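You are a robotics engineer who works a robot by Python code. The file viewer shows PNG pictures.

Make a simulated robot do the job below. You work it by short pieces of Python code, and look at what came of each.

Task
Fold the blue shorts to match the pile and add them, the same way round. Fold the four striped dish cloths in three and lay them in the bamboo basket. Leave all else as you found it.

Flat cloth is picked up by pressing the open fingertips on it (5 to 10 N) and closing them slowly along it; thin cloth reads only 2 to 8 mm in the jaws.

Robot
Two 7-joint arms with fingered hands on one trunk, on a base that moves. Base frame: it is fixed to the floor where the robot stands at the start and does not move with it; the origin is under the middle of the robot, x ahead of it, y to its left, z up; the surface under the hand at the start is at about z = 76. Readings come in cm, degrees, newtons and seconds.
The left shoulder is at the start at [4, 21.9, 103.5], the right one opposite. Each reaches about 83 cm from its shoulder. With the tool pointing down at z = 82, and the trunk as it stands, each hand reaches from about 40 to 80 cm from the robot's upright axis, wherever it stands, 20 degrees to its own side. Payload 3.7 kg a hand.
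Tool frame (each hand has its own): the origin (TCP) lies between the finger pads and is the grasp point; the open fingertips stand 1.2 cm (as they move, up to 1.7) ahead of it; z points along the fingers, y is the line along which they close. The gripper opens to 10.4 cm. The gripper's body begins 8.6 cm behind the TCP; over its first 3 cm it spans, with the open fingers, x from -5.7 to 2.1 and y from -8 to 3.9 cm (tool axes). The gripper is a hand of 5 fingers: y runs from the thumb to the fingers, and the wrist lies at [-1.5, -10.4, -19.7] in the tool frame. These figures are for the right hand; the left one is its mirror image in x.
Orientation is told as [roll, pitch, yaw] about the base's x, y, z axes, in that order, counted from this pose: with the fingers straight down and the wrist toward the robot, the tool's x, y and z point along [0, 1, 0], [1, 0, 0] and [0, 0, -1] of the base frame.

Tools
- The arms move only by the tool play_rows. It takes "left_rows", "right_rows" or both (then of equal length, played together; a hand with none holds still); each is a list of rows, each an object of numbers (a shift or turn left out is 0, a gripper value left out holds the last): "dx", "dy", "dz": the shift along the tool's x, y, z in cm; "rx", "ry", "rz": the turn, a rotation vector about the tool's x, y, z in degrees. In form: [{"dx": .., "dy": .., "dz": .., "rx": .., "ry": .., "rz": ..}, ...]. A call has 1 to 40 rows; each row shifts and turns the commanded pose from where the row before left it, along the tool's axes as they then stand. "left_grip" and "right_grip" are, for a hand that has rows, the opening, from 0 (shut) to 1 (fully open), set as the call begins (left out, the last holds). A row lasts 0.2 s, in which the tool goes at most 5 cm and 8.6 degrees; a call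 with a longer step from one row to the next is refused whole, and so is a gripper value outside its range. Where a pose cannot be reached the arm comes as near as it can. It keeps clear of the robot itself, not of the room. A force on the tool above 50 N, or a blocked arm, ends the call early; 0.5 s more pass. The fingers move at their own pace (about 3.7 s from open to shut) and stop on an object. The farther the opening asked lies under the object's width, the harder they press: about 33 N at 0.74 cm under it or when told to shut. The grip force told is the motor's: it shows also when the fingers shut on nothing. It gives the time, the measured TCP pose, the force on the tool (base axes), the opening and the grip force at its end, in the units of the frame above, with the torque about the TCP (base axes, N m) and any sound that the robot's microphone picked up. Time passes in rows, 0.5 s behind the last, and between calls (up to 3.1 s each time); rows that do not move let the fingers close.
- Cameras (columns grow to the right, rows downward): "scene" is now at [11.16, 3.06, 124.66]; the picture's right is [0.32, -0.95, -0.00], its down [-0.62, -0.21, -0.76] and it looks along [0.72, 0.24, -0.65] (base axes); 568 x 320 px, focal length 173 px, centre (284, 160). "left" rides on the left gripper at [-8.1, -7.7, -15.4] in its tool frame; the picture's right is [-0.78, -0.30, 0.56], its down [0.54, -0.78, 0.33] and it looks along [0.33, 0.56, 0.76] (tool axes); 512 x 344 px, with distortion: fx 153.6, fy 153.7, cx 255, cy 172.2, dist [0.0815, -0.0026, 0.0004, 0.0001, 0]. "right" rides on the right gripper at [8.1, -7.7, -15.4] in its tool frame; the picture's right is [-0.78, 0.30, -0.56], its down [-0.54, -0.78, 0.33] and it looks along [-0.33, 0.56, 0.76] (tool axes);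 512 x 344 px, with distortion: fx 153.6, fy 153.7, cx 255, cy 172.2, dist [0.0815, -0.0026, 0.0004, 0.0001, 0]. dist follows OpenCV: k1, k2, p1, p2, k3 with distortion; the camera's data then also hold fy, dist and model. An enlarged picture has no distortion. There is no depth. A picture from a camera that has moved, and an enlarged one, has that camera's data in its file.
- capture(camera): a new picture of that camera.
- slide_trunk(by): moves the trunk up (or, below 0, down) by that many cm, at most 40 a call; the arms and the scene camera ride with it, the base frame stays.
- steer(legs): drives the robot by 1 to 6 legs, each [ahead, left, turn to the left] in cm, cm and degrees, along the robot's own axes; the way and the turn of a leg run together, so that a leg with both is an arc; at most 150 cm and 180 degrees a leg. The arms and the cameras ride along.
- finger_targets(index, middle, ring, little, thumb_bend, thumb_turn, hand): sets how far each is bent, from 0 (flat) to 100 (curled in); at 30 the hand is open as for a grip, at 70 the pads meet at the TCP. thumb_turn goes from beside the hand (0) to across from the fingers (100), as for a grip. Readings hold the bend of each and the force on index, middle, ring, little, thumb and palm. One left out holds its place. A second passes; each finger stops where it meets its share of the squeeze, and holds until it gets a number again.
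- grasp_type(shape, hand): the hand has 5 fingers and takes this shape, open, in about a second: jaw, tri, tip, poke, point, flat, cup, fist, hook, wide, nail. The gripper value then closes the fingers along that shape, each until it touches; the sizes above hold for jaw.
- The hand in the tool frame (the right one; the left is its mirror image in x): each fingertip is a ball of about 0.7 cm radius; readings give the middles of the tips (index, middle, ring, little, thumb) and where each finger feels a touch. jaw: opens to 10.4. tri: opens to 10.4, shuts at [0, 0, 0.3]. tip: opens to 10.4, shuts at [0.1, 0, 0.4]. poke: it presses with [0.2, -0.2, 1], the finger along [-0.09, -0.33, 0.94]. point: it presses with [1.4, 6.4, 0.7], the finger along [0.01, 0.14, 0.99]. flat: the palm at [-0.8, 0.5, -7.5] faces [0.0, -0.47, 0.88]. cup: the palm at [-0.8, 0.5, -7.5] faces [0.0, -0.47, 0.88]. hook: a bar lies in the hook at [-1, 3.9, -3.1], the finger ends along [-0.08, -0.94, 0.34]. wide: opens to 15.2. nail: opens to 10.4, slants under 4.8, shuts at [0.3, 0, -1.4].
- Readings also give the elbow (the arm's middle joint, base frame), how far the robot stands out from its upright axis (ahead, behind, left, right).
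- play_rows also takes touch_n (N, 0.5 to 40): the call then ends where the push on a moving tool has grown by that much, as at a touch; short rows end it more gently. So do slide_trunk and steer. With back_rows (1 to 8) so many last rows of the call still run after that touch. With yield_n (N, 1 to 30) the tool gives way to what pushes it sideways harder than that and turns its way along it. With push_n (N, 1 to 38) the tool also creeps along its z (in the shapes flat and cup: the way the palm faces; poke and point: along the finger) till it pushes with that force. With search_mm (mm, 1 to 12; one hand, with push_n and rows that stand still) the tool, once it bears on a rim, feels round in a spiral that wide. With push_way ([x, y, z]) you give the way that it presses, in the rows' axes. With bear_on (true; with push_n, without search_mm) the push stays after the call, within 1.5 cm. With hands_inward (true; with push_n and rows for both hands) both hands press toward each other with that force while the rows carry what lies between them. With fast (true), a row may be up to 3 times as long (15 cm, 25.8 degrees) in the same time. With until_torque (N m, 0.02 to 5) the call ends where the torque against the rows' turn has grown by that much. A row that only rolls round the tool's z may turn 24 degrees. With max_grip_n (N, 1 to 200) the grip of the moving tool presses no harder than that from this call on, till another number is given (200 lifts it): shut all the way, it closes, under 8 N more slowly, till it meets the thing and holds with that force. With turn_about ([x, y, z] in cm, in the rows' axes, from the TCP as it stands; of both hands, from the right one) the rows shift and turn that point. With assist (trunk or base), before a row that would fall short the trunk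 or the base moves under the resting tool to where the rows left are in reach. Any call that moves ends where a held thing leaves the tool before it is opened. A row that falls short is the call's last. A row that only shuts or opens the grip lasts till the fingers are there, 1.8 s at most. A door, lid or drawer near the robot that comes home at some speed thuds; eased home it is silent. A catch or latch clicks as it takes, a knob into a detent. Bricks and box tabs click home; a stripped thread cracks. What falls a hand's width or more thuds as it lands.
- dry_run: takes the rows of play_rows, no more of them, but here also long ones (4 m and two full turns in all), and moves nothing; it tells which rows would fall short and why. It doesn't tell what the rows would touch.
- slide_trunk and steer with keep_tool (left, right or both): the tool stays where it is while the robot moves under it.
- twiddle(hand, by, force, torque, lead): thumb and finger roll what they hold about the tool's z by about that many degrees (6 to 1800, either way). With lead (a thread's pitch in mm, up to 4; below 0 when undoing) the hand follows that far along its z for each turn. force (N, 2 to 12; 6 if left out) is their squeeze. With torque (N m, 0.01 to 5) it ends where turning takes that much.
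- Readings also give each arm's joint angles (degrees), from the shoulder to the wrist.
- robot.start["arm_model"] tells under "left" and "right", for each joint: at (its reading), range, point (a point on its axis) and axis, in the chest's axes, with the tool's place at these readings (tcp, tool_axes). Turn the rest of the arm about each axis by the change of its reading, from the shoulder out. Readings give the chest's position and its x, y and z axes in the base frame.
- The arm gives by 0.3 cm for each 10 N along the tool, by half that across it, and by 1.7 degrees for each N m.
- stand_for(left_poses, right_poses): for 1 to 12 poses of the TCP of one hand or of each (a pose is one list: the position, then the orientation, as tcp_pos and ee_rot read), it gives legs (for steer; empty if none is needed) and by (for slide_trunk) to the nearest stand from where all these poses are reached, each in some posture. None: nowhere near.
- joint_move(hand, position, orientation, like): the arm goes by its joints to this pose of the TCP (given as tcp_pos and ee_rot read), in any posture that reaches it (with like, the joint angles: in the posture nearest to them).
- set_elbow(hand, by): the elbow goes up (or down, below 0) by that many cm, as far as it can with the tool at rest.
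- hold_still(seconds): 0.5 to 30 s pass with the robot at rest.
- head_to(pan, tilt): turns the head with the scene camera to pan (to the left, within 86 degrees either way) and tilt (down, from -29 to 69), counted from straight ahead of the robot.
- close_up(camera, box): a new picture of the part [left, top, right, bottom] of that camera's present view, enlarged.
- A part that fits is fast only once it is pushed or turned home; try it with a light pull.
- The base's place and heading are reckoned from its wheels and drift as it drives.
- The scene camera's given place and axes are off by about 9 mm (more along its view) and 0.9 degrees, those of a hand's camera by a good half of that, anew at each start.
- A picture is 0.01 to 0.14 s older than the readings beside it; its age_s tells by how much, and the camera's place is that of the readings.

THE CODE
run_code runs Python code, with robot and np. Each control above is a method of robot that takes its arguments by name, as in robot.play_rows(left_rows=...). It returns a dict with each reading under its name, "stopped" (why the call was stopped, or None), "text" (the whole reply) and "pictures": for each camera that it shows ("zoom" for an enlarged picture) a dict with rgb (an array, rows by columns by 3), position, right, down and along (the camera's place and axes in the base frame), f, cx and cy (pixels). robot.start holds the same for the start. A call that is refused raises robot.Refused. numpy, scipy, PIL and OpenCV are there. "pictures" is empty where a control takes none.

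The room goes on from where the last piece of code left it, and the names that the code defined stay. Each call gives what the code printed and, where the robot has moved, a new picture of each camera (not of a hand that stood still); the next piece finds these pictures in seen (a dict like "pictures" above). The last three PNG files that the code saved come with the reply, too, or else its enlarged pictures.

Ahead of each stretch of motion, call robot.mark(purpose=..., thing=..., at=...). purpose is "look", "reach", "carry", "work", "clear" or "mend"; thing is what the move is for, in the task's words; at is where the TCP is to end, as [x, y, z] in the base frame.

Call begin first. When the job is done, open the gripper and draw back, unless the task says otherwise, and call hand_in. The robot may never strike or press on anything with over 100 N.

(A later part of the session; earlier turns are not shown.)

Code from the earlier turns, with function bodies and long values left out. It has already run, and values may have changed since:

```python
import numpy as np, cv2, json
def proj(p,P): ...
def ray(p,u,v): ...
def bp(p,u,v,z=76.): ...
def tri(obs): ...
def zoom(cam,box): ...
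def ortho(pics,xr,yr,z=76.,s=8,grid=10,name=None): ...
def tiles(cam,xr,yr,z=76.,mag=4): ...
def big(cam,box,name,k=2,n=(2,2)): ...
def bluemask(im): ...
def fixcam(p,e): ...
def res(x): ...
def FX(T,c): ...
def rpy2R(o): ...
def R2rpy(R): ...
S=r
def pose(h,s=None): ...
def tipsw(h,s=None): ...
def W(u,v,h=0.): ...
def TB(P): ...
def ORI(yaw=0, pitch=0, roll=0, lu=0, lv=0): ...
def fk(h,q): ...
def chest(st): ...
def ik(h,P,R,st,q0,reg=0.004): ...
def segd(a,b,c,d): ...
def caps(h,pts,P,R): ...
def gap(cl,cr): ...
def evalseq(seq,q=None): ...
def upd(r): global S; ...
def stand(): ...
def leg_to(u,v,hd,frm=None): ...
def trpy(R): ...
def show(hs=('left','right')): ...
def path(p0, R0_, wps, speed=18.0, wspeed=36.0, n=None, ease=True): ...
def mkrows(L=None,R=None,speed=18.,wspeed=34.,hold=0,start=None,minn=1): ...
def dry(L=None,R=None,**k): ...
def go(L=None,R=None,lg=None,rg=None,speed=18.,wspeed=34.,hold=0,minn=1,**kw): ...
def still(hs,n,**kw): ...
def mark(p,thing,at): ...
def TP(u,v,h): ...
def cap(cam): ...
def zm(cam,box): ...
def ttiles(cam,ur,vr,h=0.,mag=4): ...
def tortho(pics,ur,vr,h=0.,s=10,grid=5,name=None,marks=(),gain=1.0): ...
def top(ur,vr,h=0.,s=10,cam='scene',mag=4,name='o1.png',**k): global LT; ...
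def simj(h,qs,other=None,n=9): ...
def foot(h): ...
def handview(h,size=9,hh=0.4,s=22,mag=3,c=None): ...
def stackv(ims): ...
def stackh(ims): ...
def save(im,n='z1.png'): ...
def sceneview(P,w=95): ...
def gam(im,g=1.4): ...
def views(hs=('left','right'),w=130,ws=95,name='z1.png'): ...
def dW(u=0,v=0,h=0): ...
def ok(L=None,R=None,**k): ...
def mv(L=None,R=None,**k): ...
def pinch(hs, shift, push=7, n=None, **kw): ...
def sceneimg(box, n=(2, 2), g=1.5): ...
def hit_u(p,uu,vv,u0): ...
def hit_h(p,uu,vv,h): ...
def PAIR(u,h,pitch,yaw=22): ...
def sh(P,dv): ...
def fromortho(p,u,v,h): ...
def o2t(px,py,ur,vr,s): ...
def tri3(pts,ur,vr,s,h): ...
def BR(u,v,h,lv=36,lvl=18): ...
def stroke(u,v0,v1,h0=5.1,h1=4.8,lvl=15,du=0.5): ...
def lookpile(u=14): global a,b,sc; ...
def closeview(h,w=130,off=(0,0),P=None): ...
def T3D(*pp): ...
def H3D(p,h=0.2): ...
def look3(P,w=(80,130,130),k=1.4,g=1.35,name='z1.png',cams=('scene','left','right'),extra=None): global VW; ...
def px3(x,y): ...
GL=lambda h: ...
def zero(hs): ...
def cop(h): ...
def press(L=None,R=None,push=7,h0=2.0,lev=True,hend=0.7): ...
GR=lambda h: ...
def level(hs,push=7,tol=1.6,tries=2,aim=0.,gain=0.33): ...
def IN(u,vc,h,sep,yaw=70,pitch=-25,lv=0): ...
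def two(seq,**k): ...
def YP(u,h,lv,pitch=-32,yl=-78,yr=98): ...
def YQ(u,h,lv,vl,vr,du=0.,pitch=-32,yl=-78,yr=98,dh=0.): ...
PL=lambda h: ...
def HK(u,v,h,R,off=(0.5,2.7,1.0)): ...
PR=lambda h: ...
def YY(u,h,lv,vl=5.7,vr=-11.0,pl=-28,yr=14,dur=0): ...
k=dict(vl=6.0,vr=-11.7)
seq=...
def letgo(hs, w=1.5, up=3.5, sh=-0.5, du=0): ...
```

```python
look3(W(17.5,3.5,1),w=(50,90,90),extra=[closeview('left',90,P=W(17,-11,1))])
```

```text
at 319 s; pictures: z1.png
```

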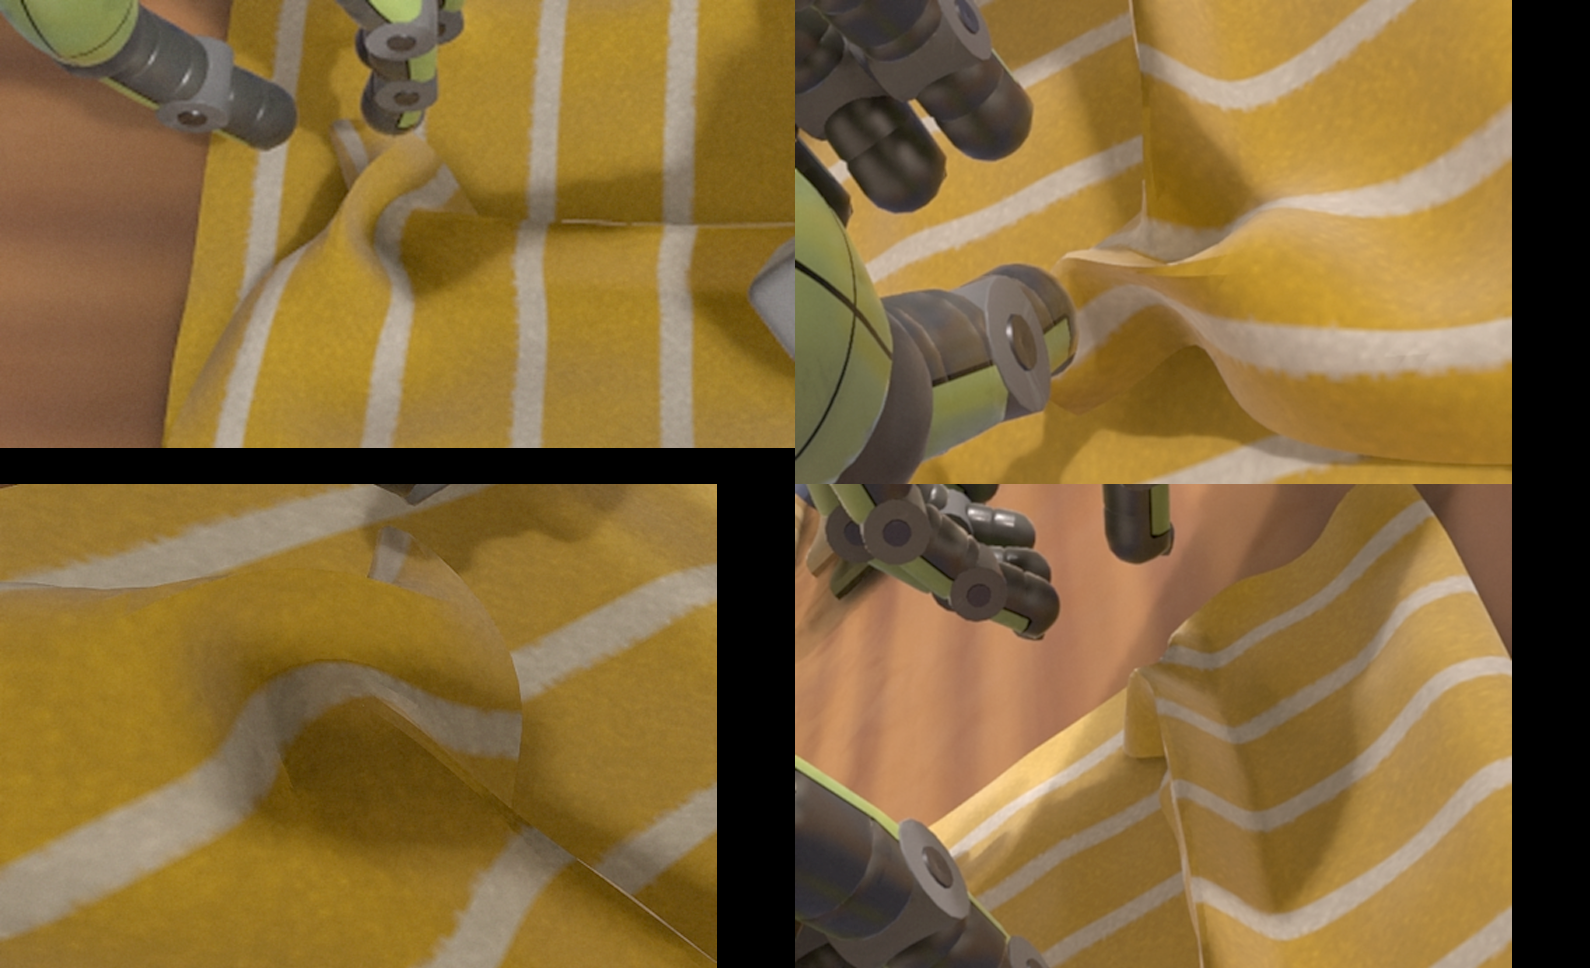

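```python
PL=lambda h:(W(27.6,5.8,h),ORI(-10,0));PR=lambda h:(W(26.3,-14.6,h),ORI(6,-0.5))
L=[(W(13.5,4.0,4.5),ORI(-45,-6)),(W(12.8,3.4,1.6),ORI(-24,0)),(W(16.5,4.4,1.5),ORI(-20,0)),(W(20.3,6.2,1.55),ORI(-14,0)),(W(24,6.1,3.2),ORI(-11,0)),PL(3.8)]
R=[(W(13.5,-13.4,4.5),ORI(14,-8)),(W(12.3,-13.2,1.6),ORI(20,-1)),(W(15.8,-13.6,1.5),ORI(17,-1)),(W(19.3,-14.2,1.55),ORI(10,-1)),(W(23,-14.5,3.2),ORI(7,-1)),PR(3.8)]
evalseq([(stand(),a,b) for a,b in zip(L,R)])
```

```text
(np.float64(-31.1), np.float64(0.3), np.float64(0.2), 114.77)  l e=0.0/0 q=[ 25  23 -38 112  34 -72   3] el=[-13  33  12] r e=0.0/0 q=[ 25  42 -47 123  17 -71  45] el=[-15 -42  17] gap 6.4
(np.float64(-31.1), np.float64(0.3), np.float64(0.2), 114.77)  l e=0.0/0 q=[ 21  14 -41 111  13 -82  23] el=[-15  29  10] r e=0.0/0 q=[ 27  42 -49 118  25 -70  38] el=[-15 -42  17] gap 1.1
(np.float64(-31.1), np.float64(0.3), np.float64(0.2), 114.77)  l e=0.0/0 q=[ 25  13 -39 104  13 -80  24] el=[-13  28  11] r e=0.0/0 q=[ 31  39 -49 112  26 -70  38] el=[-13 -40  17] gap 1.2
(np.float64(-31.1), np.float64(0.3), np.float64(0.2), 114.77)  l e=0.0/0 q=[ 29  12 -37  97  12 -79  26] el=[-11  28  12] r e=0.0/0 q=[ 33  35 -48 105  24 -71  41] el=[-11 -38  17] gap 1.5
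(np.float64(-31.1), np.float64(0.3), np.float64(0.2), 114.77)  l e=0.0/0 q=[ 35  10 -37  90  12 -79  27] el=[-8 26 14] r e=0.0/0 q=[ 39  32 -47  98  25 -73  40] el=[ -9 -37  18] gap 0.7
(np.float64(-31.1), np.float64(0.3), np.float64(0.2), 114.77)  l e=0.0/0 q=[ 40   7 -37  81  13 -76  26] el=[-6 25 15] r e=0.0/0 q=[ 43  28 -47  90  27 -72  37] el=[ -7 -35  19] gap 0.2
at 319 s; pictures: none, as the robot has not moved
```

```python
L=[(W(14,4.0,4.3),ORI(-55,-6)),(W(12.8,3.4,1.6),ORI(-38,0)),(W(16.5,4.4,1.5),ORI(-32,0)),(W(20.3,6.2,1.55),ORI(-20,0))]
R=[(W(13.5,-13.3,4.3),ORI(6,-7)),(W(12.3,-13.3,1.6),ORI(8,-1)),(W(15.8,-13.7,1.5),ORI(8,-1)),(W(19.3,-14.3,1.55),ORI(7,-1))]
evalseq([(stand(),a,b) for a,b in zip(L,R)])
mark('work','yellow dish cloth: smooth the flap',R[-1][0])
mv(L,R,speed=7,wspeed=36)
mark('reach','yellow dish cloth: far corners',PR(1.2)[0])
mv([(W(23.5,6.1,3.6),ORI(-13,0)),PL(3.8)],[(W(22.5,-14.5,3.6),ORI(6,-1)),PR(3.8)],lg=0.25,rg=0.25,speed=10)
show()
save(np.vstack([handview('left',8),handview('right',8)]),'o1.png')
top((-2,38),(-22,18),0.6,20,mag=5,name='o2.png')
look3(W(17,-4,0.8),w=(90,260,260))
```

```text
(np.float64(-31.1), np.float64(0.3), np.float64(0.2), 114.77)  l e=0.0/0 q=[ 31  27 -43 107  47 -67  -6] el=[-11  35  14] r e=0.0/0 q=[ 25  37 -47 123  11 -79  51] el=[-15 -40  15] gap 6.8
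(np.float64(-31.1), np.float64(0.3), np.float64(0.2), 114.77)  l e=0.0/0 q=[ 27  21 -45 109  27 -75  14] el=[-13  32  12] r e=0.0/0 q=[ 25  37 -48 120  16 -79  48] el=[-15 -40  15] gap 1.9
(np.float64(-31.1), np.float64(0.3), np.float64(0.2), 114.77)  l e=0.0/0 q=[ 29  19 -43 103  25 -74  16] el=[-11  31  13] r e=0.0/0 q=[ 29  36 -48 113  19 -76  45] el=[-13 -39  16] gap 2.1
(np.float64(-31.1), np.float64(0.3), np.float64(0.2), 114.77)  l e=0.0/0 q=[ 32  16 -41  97  19 -76  23] el=[-10  30  13] r e=0.0/0 q=[ 33  34 -47 105  21 -74  43] el=[-11 -38  16] gap 2.1
t 323.8 stand (np.float64(-31.1), np.float64(0.3), np.float64(0.2), 114.73)
L uvh [27.57  5.79  3.82] rpy [  0.   0. -10.] F [0.0, 0.4, 0.4] w 2.21 g 0.1 ff [0.0, 0.0, 0.0, 0.1, 0.0, 0.0] q [ 45  14 -48  82  20 -74  35] el [-4. 28. 17.]
R uvh [ 26.3  -14.65   3.79] rpy [ 0. -1.  6.] F [0.1, 0.1, -0.4] w 2.3 g 0.0 ff [0.1, 0.0, 0.0, 0.0, 0.1, 0.1] q [ 41  28 -45  93  25 -73  37] el [ -7. -35.  18.]
at 324 s; pictures: scene, right, left, o1.png, o2.png, z1.png
```

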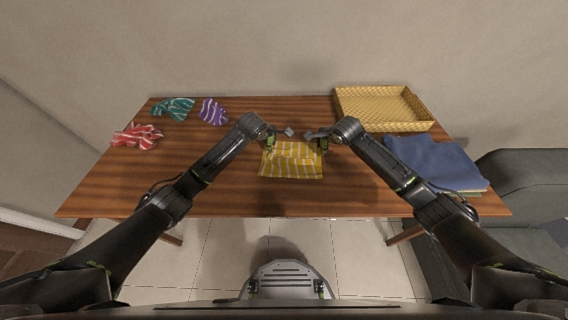

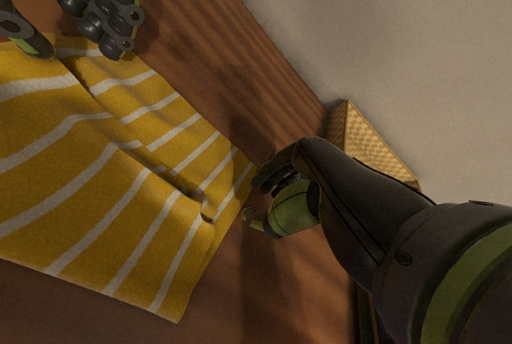

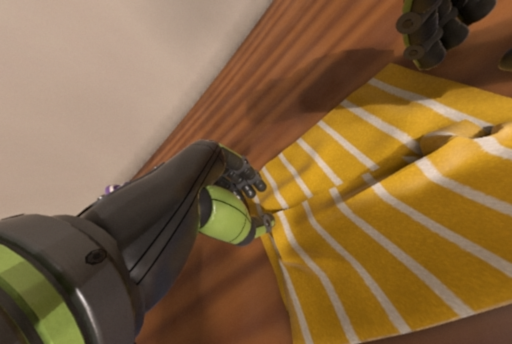

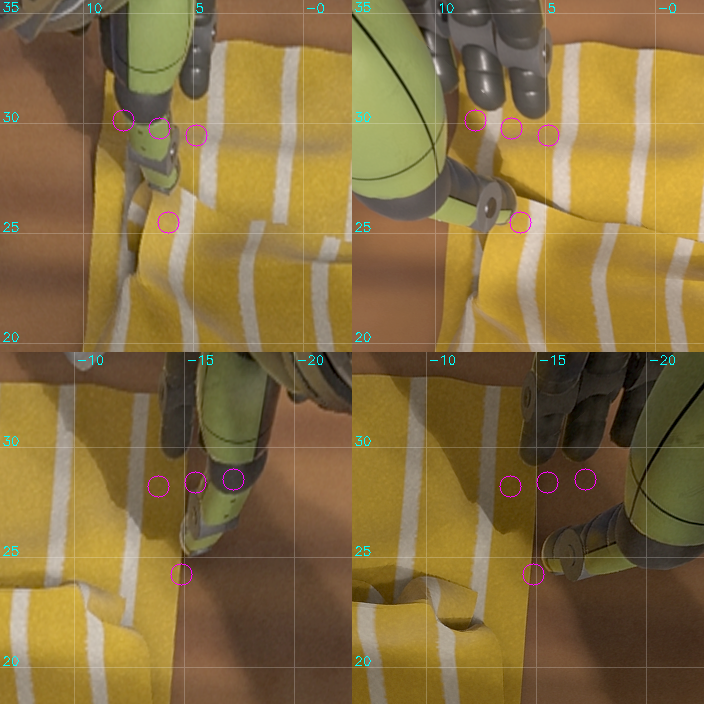

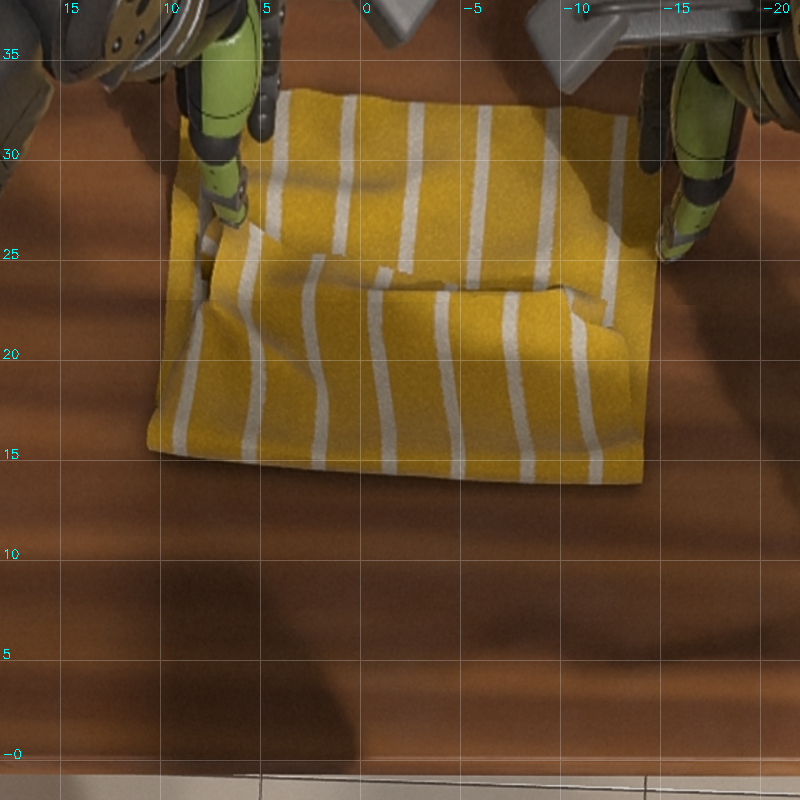

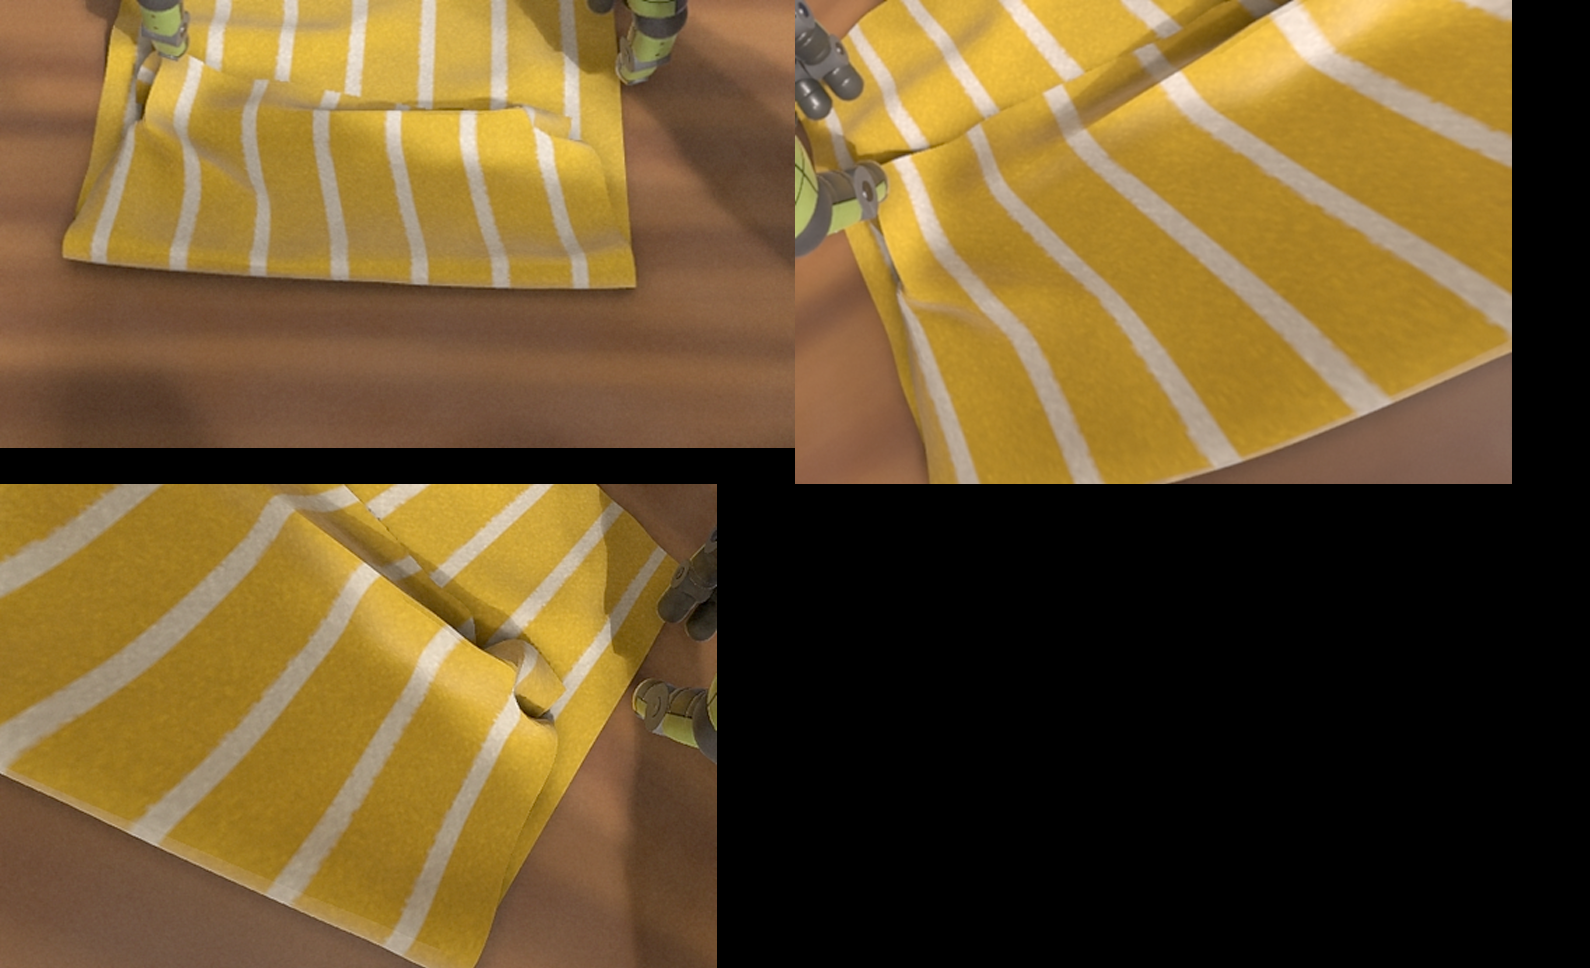

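```python
PL=lambda h:(W(24.1,7.3,h),ORI(-6,0));PR=lambda h:(W(21.0,-10.5,h),ORI(21,-0.5))
evalseq([(stand(),PL(3.8),PR(3.8)),(stand(),PL(1.5),PR(1.5))])
mark('mend','yellow dish cloth: roll the flap back to a third',PR(1.5)[0])
mv([PL(4.0)],[PR(4.0)],lg=0.74,rg=0.74,speed=6,minn=8)
show()
save(np.vstack([handview('left',9),handview('right',9)]),'o1.png')
```

```text
(np.float64(-31.1), np.float64(0.3), np.float64(0.2), 114.73)  l e=0.0/0 q=[ 41  17 -48  91  18 -79  41] el=[-6 30 16] r e=0.0/0 q=[ 39  30 -48 101  32 -71  29] el=[ -8 -36  17] gap 0.7
(np.float64(-31.1), np.float64(0.3), np.float64(0.2), 114.73)  l e=0.0/0 q=[ 40  17 -49  89  16 -76  41] el=[-7 30 16] r e=0.0/0 q=[ 37  30 -49  98  30 -68  28] el=[ -9 -36  17] gap 0.7
t 325.9 stand (np.float64(-31.1), np.float64(0.3), np.float64(0.2), 114.73)
L uvh [24.16  7.29  3.99] rpy [ 0.  0. -6.] F [-0.1, 0.3, 0.3] w 7.98 g 0.1 ff [0.0, 0.0, 0.1, 0.0, 0.0, 0.0] q [ 41  17 -47  93  17 -80  40] el [-6. 30. 16.]
R uvh [ 21.   -10.45   3.99] rpy [-0. -0. 21.] F [0.0, 0.1, -0.4] w 7.9 g 0.1 ff [0.0, 0.1, 0.1, 0.0, 0.0, 0.0] q [ 38  31 -48 103  31 -72  29] el [ -8. -36.  17.]
at 326 s; pictures: scene, right, left, o1.png
```

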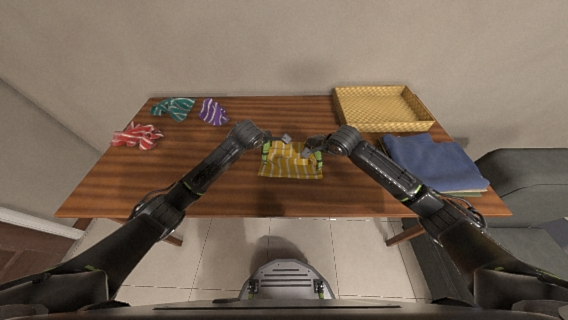

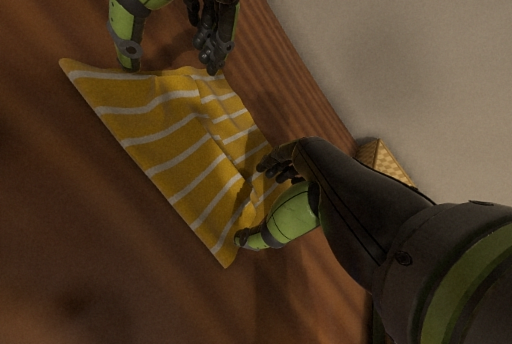

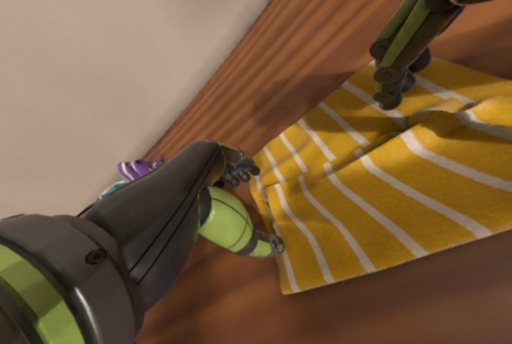

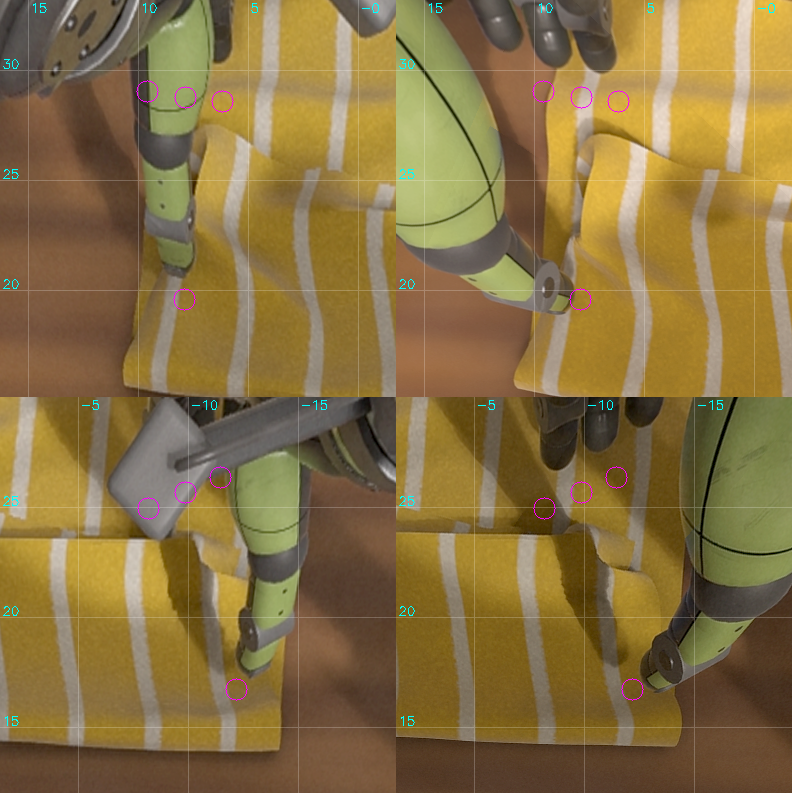

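```python
print([S[h+'_fingertips'] for h in ('left','right')])
press(PL,PR,push=3,h0=2.6,hend=1.0,lev=False)
level(('left','right'),3,tol=2.5,tries=1,gain=0.15)
upd(robot.play_rows(push_n=3,left_rows=[{'dy':-0.25}]*5+[{'dx':0.}],right_rows=[{'dy':-0.25}]*5+[{'dx':0.}],left_grip=1,right_grip=1))
show()
go([(pose('left')[0]+[0,0,2.6],pose('left')[1])],[(pose('right')[0]+[0,0,2.6],pose('right')[1])],speed=7)
top((2,40),(-20,18),0.6,20,mag=5,name='o2.png')
look3(W(21,-2,0.8),w=(90,260,260))
```

```text
[[[-0.58, 4.51, 0.45], [1.09, 4.49, 0.38], [2.83, 4.59, -0.05], [4.32, 4.77, -1.38], [0.15, -4.62, 0.31]], [[0.68, 4.5, 0.36], [-1.15, 4.58, 0.38], [-2.87, 4.63, 0.18], [-4.26, 4.66, -1.36], [-0.05, -4.62, 0.25]]]
  cop {'left': [0.2, -2.7], 'right': [0.2, -3.1]} h [1.08, 1.39] F [4.4, 3.3] pitch [0.0, -0.4]
  cop {'left': [1.5, -0.9], 'right': [0.1, -0.8]} h [1.08, 1.37] F [2.7, 2.9] pitch [0.6, 0.0]
t 332.0 stand (np.float64(-31.1), np.float64(0.3), np.float64(0.2), 114.79)
L uvh [22.93  7.44  1.06] rpy [ 0.  0. -6.] F [0.8, 0.3, 3.5] w 10.39 g 0.0 ff [0.1, 0.0, 0.0, 0.0, 0.1, 0.0] q [ 38  18 -49  93  15 -77  43] el [-7. 31. 15.]
R uvh [ 19.85 -10.94   1.29] rpy [-0. -0. 21.] F [0.8, 0.5, 2.2] w 9.86 g 0.1 ff [0.0, 0.0, 0.0, 0.1, 0.0, 0.0] q [ 34  32 -48 102  29 -69  30] el [-10. -37.  16.]
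at 333 s; pictures: scene, right, left, o2.png, z1.png
```

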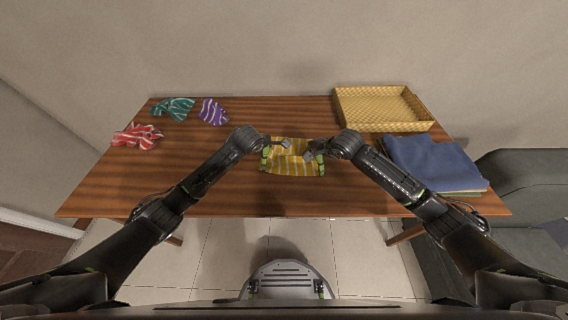

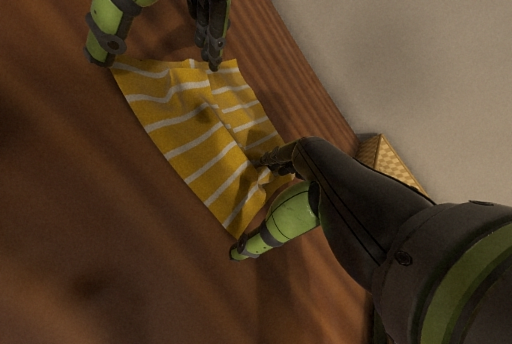

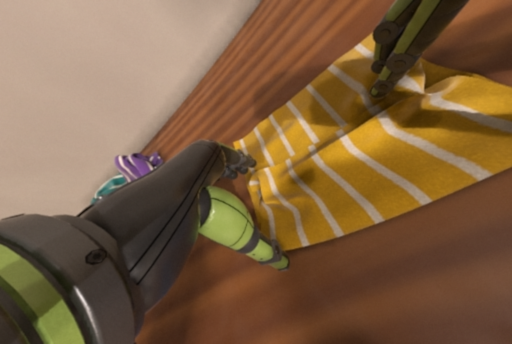

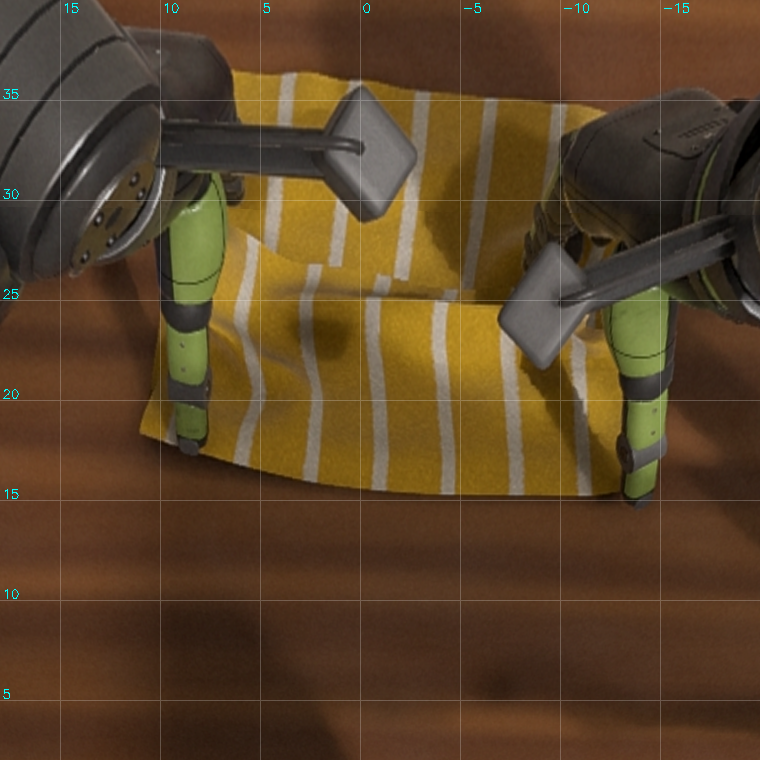

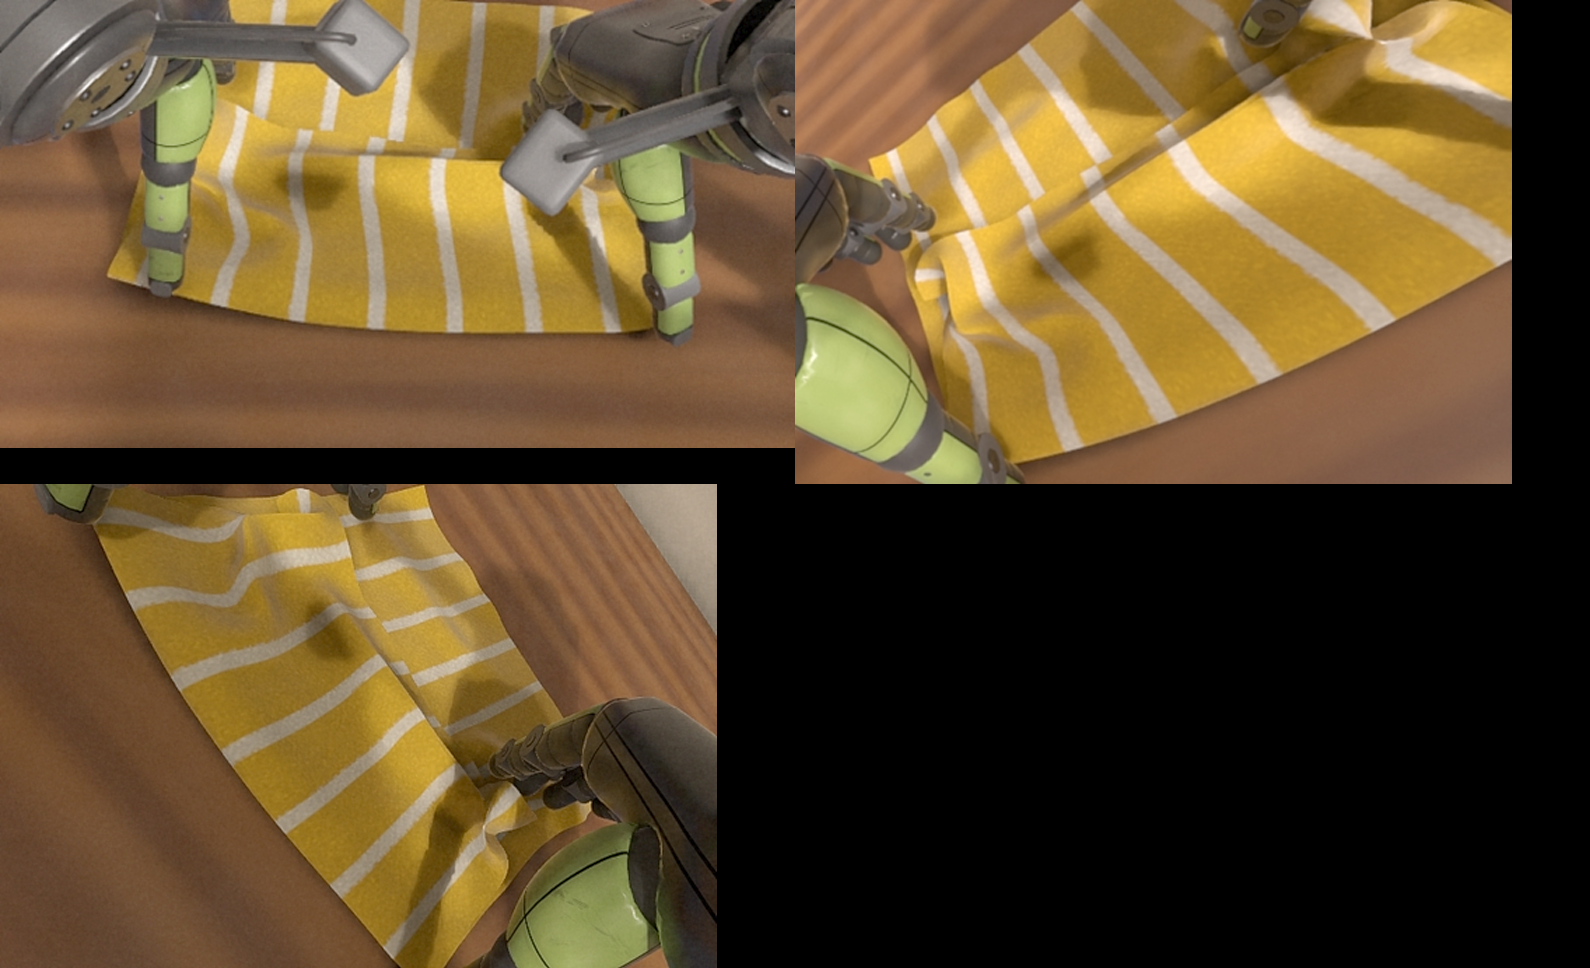

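```python
PL=lambda h:(W(33.9,7.0,h),ORI(-11,0));PR=lambda h:(W(31.9,-12.8,h),ORI(6,-0.5))
mark('reach','yellow dish cloth: far corners',PR(1.2)[0])
mv([(W(28,7.2,4.6),ORI(-8,0)),PL(3.6)],[(W(25.5,-12,4.6),ORI(13,-0.5)),PR(3.6)],lg=0.25,rg=0.25,speed=5,minn=13)
show()
save(np.vstack([handview('left',7),handview('right',7)]),'o1.png')
top((8,42),(-20,18),0.5,20,mag=5,name='o2.png');
```

```text
t 336.4 stand (np.float64(-31.1), np.float64(0.3), np.float64(0.2), 114.77)
L uvh [33.97  6.91  3.68] rpy [ -0.  -0. -11.] F [-0.3, 0.1, 0.3] w 2.63 g 0.1 ff [0.1, 0.0, 0.0, 0.0, 0.0, 0.0] q [ 53   9 -46  63  25 -65  25] el [-1. 26. 20.]
R uvh [ 31.94 -12.8    3.67] rpy [ 0. -1.  6.] F [0.2, 0.1, -0.3] w 2.77 g 0.0 ff [0.1, 0.0, 0.0, 0.1, 0.0, 0.0] q [ 48  20 -45  76  26 -68  31] el [ -3. -31.  19.]
at 336 s; pictures: scene, right, left, o1.png, o2.png
```

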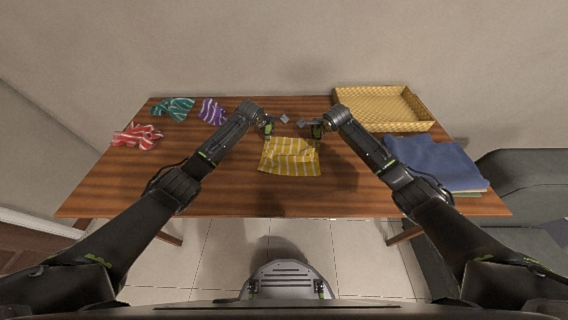

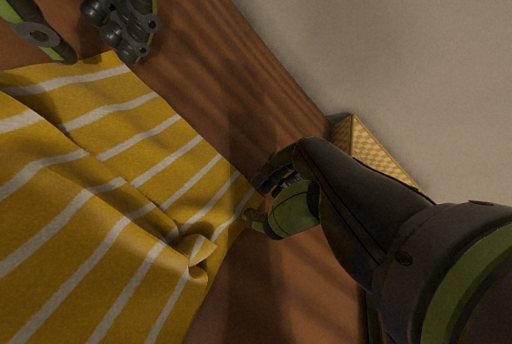

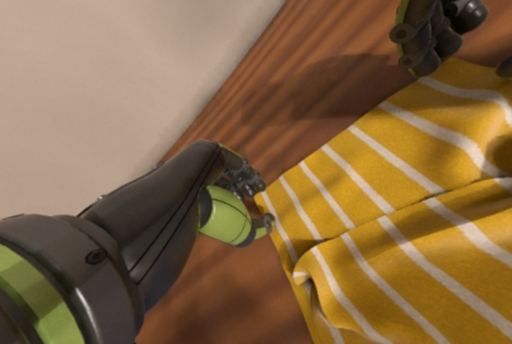

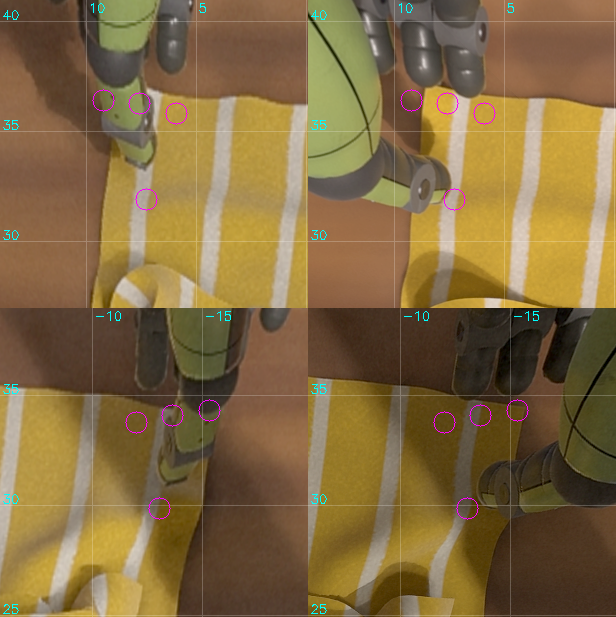

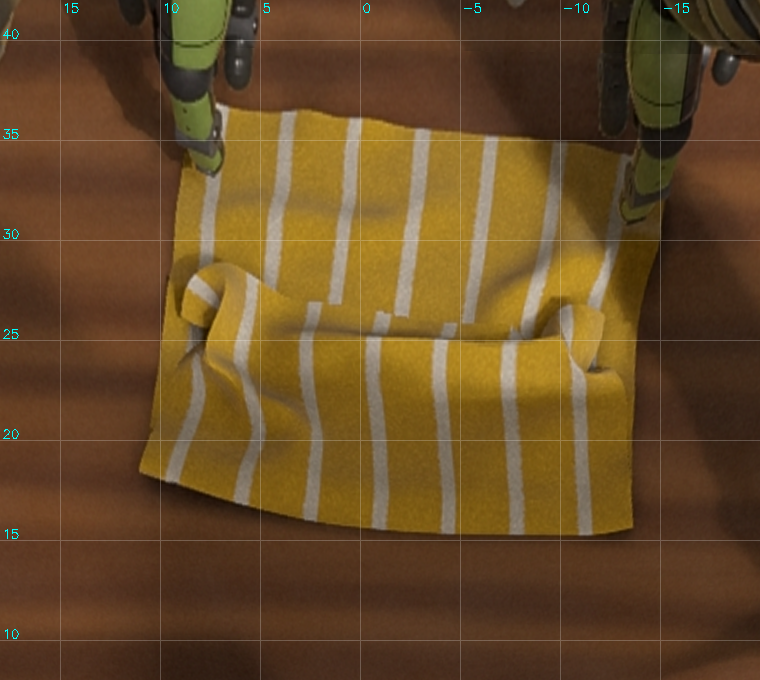

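```python
look3(W(26.5,7,1),w=(45,110,60),cams=('scene','left','right'),extra=[closeview('right',110,P=W(24.5,-10.5,1)),sceneview(W(24.5,-10.5,1),45),closeview('left',80,P=W(24.5,-10.5,1))],k=1.2)
```

```text
at 336 s; pictures: z1.png
```

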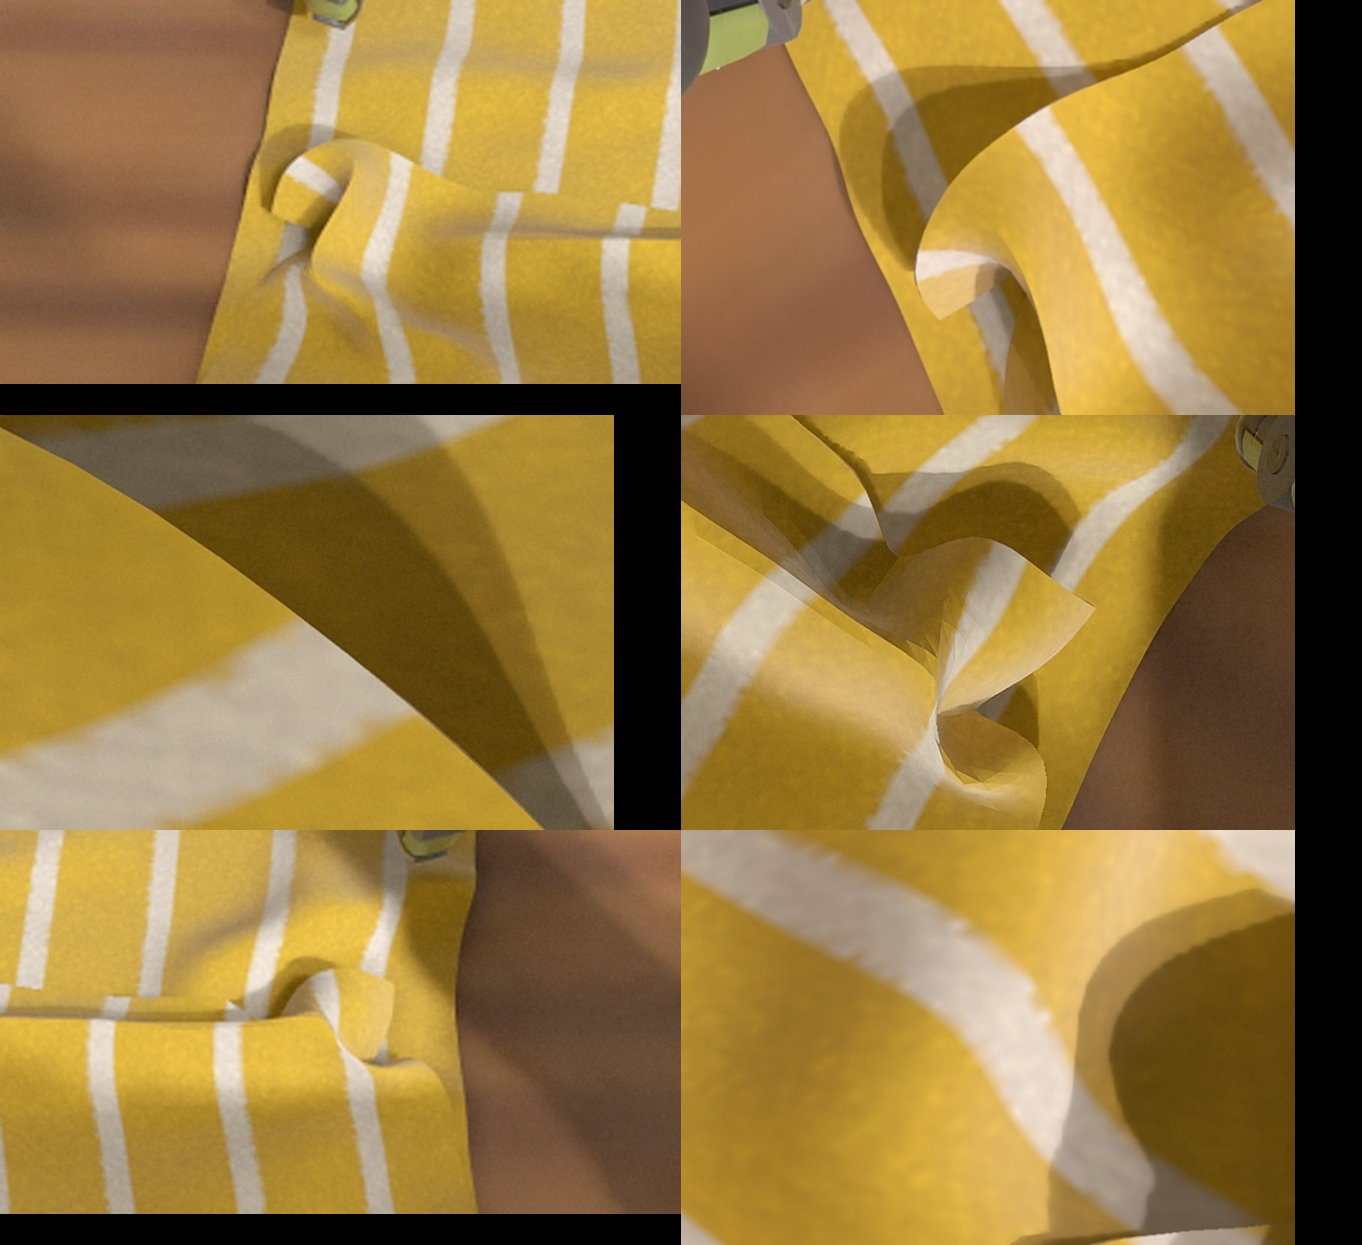

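```python
PL=lambda h:(W(34.1,6.9,h),ORI(-11,0));PR=lambda h:(W(32.2,-12.9,h),ORI(6,-0.5))
press(PL,PR,push=5,h0=2.1)
pinch(('left','right'),0,push=5,max_grip_n=5)
show()
if max(S[h+'_grip_width'] for h in ('left','right'))>0.6 or min(S[h+'_grasp_force'] for h in ('left','right'))<3:
    still(('left','right'),4,push_n=5);show()
mark('work','yellow dish cloth: fold the far third',W(17.5,-11.5,3))
mv([(W(32.3,7.1,4.0),ORI(-11,-6))],[(W(30.4,-12.8,4.0),ORI(6,-6))],speed=6,hold=1)
show()
views(w=130,ws=70)
```

```text
cop {'left': [-0.6, -0.1], 'right': [0.0, 1.4]} h [1.09, 1.34] F [4.9, 3.8] pitch [-0.2, -0.5]
t 342.9 stand (np.float64(-31.1), np.float64(0.3), np.float64(0.2), 114.77)
L uvh [34.16  6.84  1.1 ] rpy [  0.  -0. -11.] F [0.7, -0.1, 4.7] w 0.0 g 5.5 ff [0.0, 0.0, 0.0, 0.1, 0.0, 0.0] q [ 52   7 -46  58  24 -61  25] el [-1. 25. 20.]
R uvh [ 32.29 -12.84   1.38] rpy [ 0. -1.  6.] F [1.1, 0.0, 5.0] w 0.81 g 4.7 ff [0.0, 0.0, 0.0, 0.0, 0.0, 0.0] q [ 47  19 -45  72  25 -65  30] el [ -4. -30.  19.]
t 343.9 stand (np.float64(-31.1), np.float64(0.3), np.float64(0.2), 114.77)
L uvh [34.16  6.84  1.1 ] rpy [  0.  -0. -11.] F [0.5, -0.1, 5.0] w 0.0 g 4.8 ff [0.0, 0.0, 0.0, 0.1, 0.0, 0.0] q [ 52   7 -46  58  24 -61  25] el [-1. 25. 20.]
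R uvh [ 32.29 -12.84   1.38] rpy [ 0. -1.  6.] F [0.9, 0.2, 5.0] w 0.81 g 4.7 ff [0.0, 0.0, 0.0, 0.1, 0.1, 0.0] q [ 47  19 -45  72  25 -65  30] el [ -4. -30.  19.]
STOPPED: stopped in row 4 (right hand): the held thing left the tool; the commanded pose is now the measured one
left off target by 0.6 cm 1 deg
right off target by 0.6 cm 1 deg
t 345.1 stand (np.float64(-31.1), np.float64(0.3), np.float64(0.2), 114.78)
L uvh [32.4   7.25  3.46] rpy [ -0.  -5. -11.] F [0.1, 0.3, -0.1] w 0.0 g 3.1 ff [0.1, 0.0, 0.0, 0.0, 0.0, 0.1] q [ 47  13 -46  73  20 -63  30] el [-3. 28. 18.]
R uvh [ 30.42 -12.82   3.43] rpy [-0. -6.  6.] F [0.4, 0.0, -0.4] w 0.0 g 4.1 ff [0.1, 0.0, 0.1, 0.0, 0.0, 0.0] q [ 43  23 -44  84  21 -66  35] el [ -6. -32.  18.]
at 346 s; pictures: scene, right, left, z1.png
```

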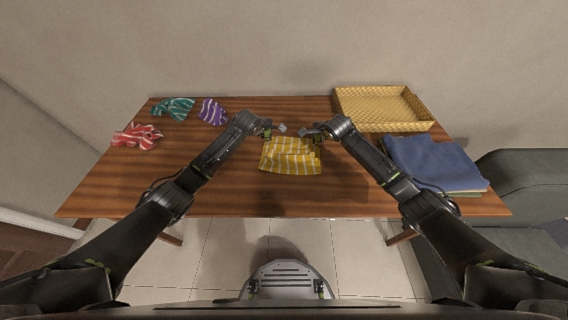

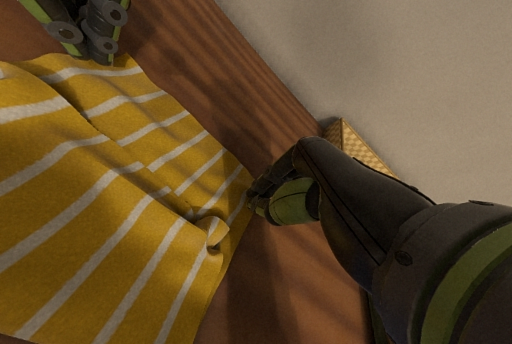

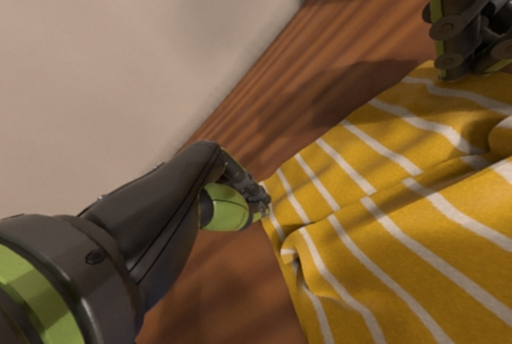

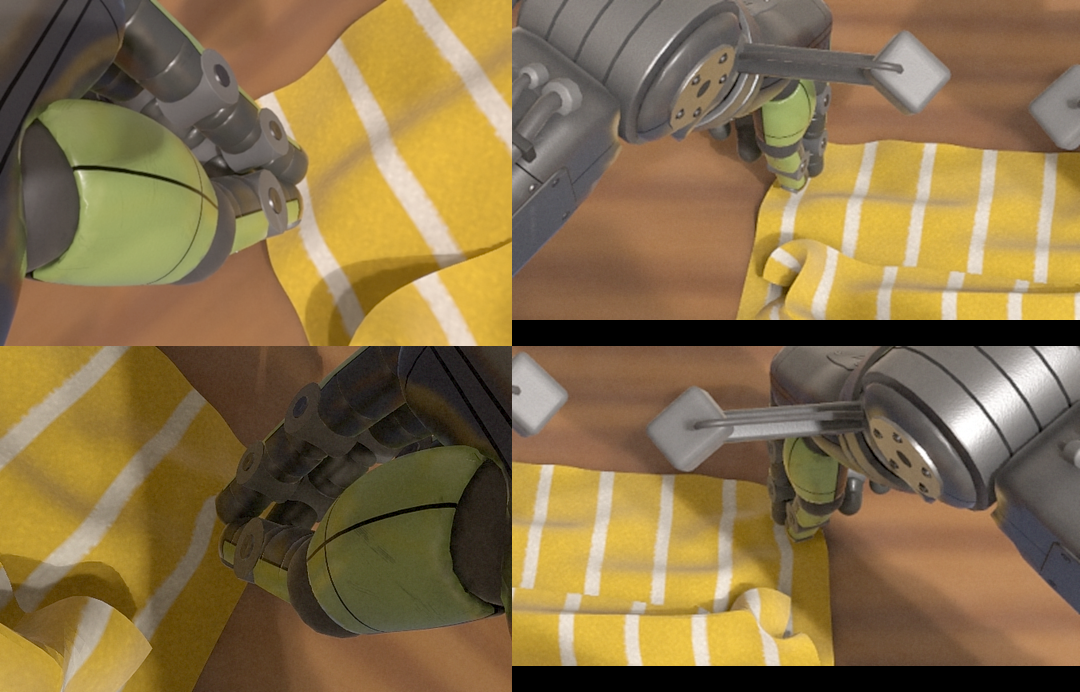

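```python
save(np.vstack([handview('left',7),handview('right',7)]),'o1.png')
top((8,42),(-20,18),0.5,20,mag=5,name='o2.png');
```

```text
at 350 s; pictures: o1.png, o2.png
```

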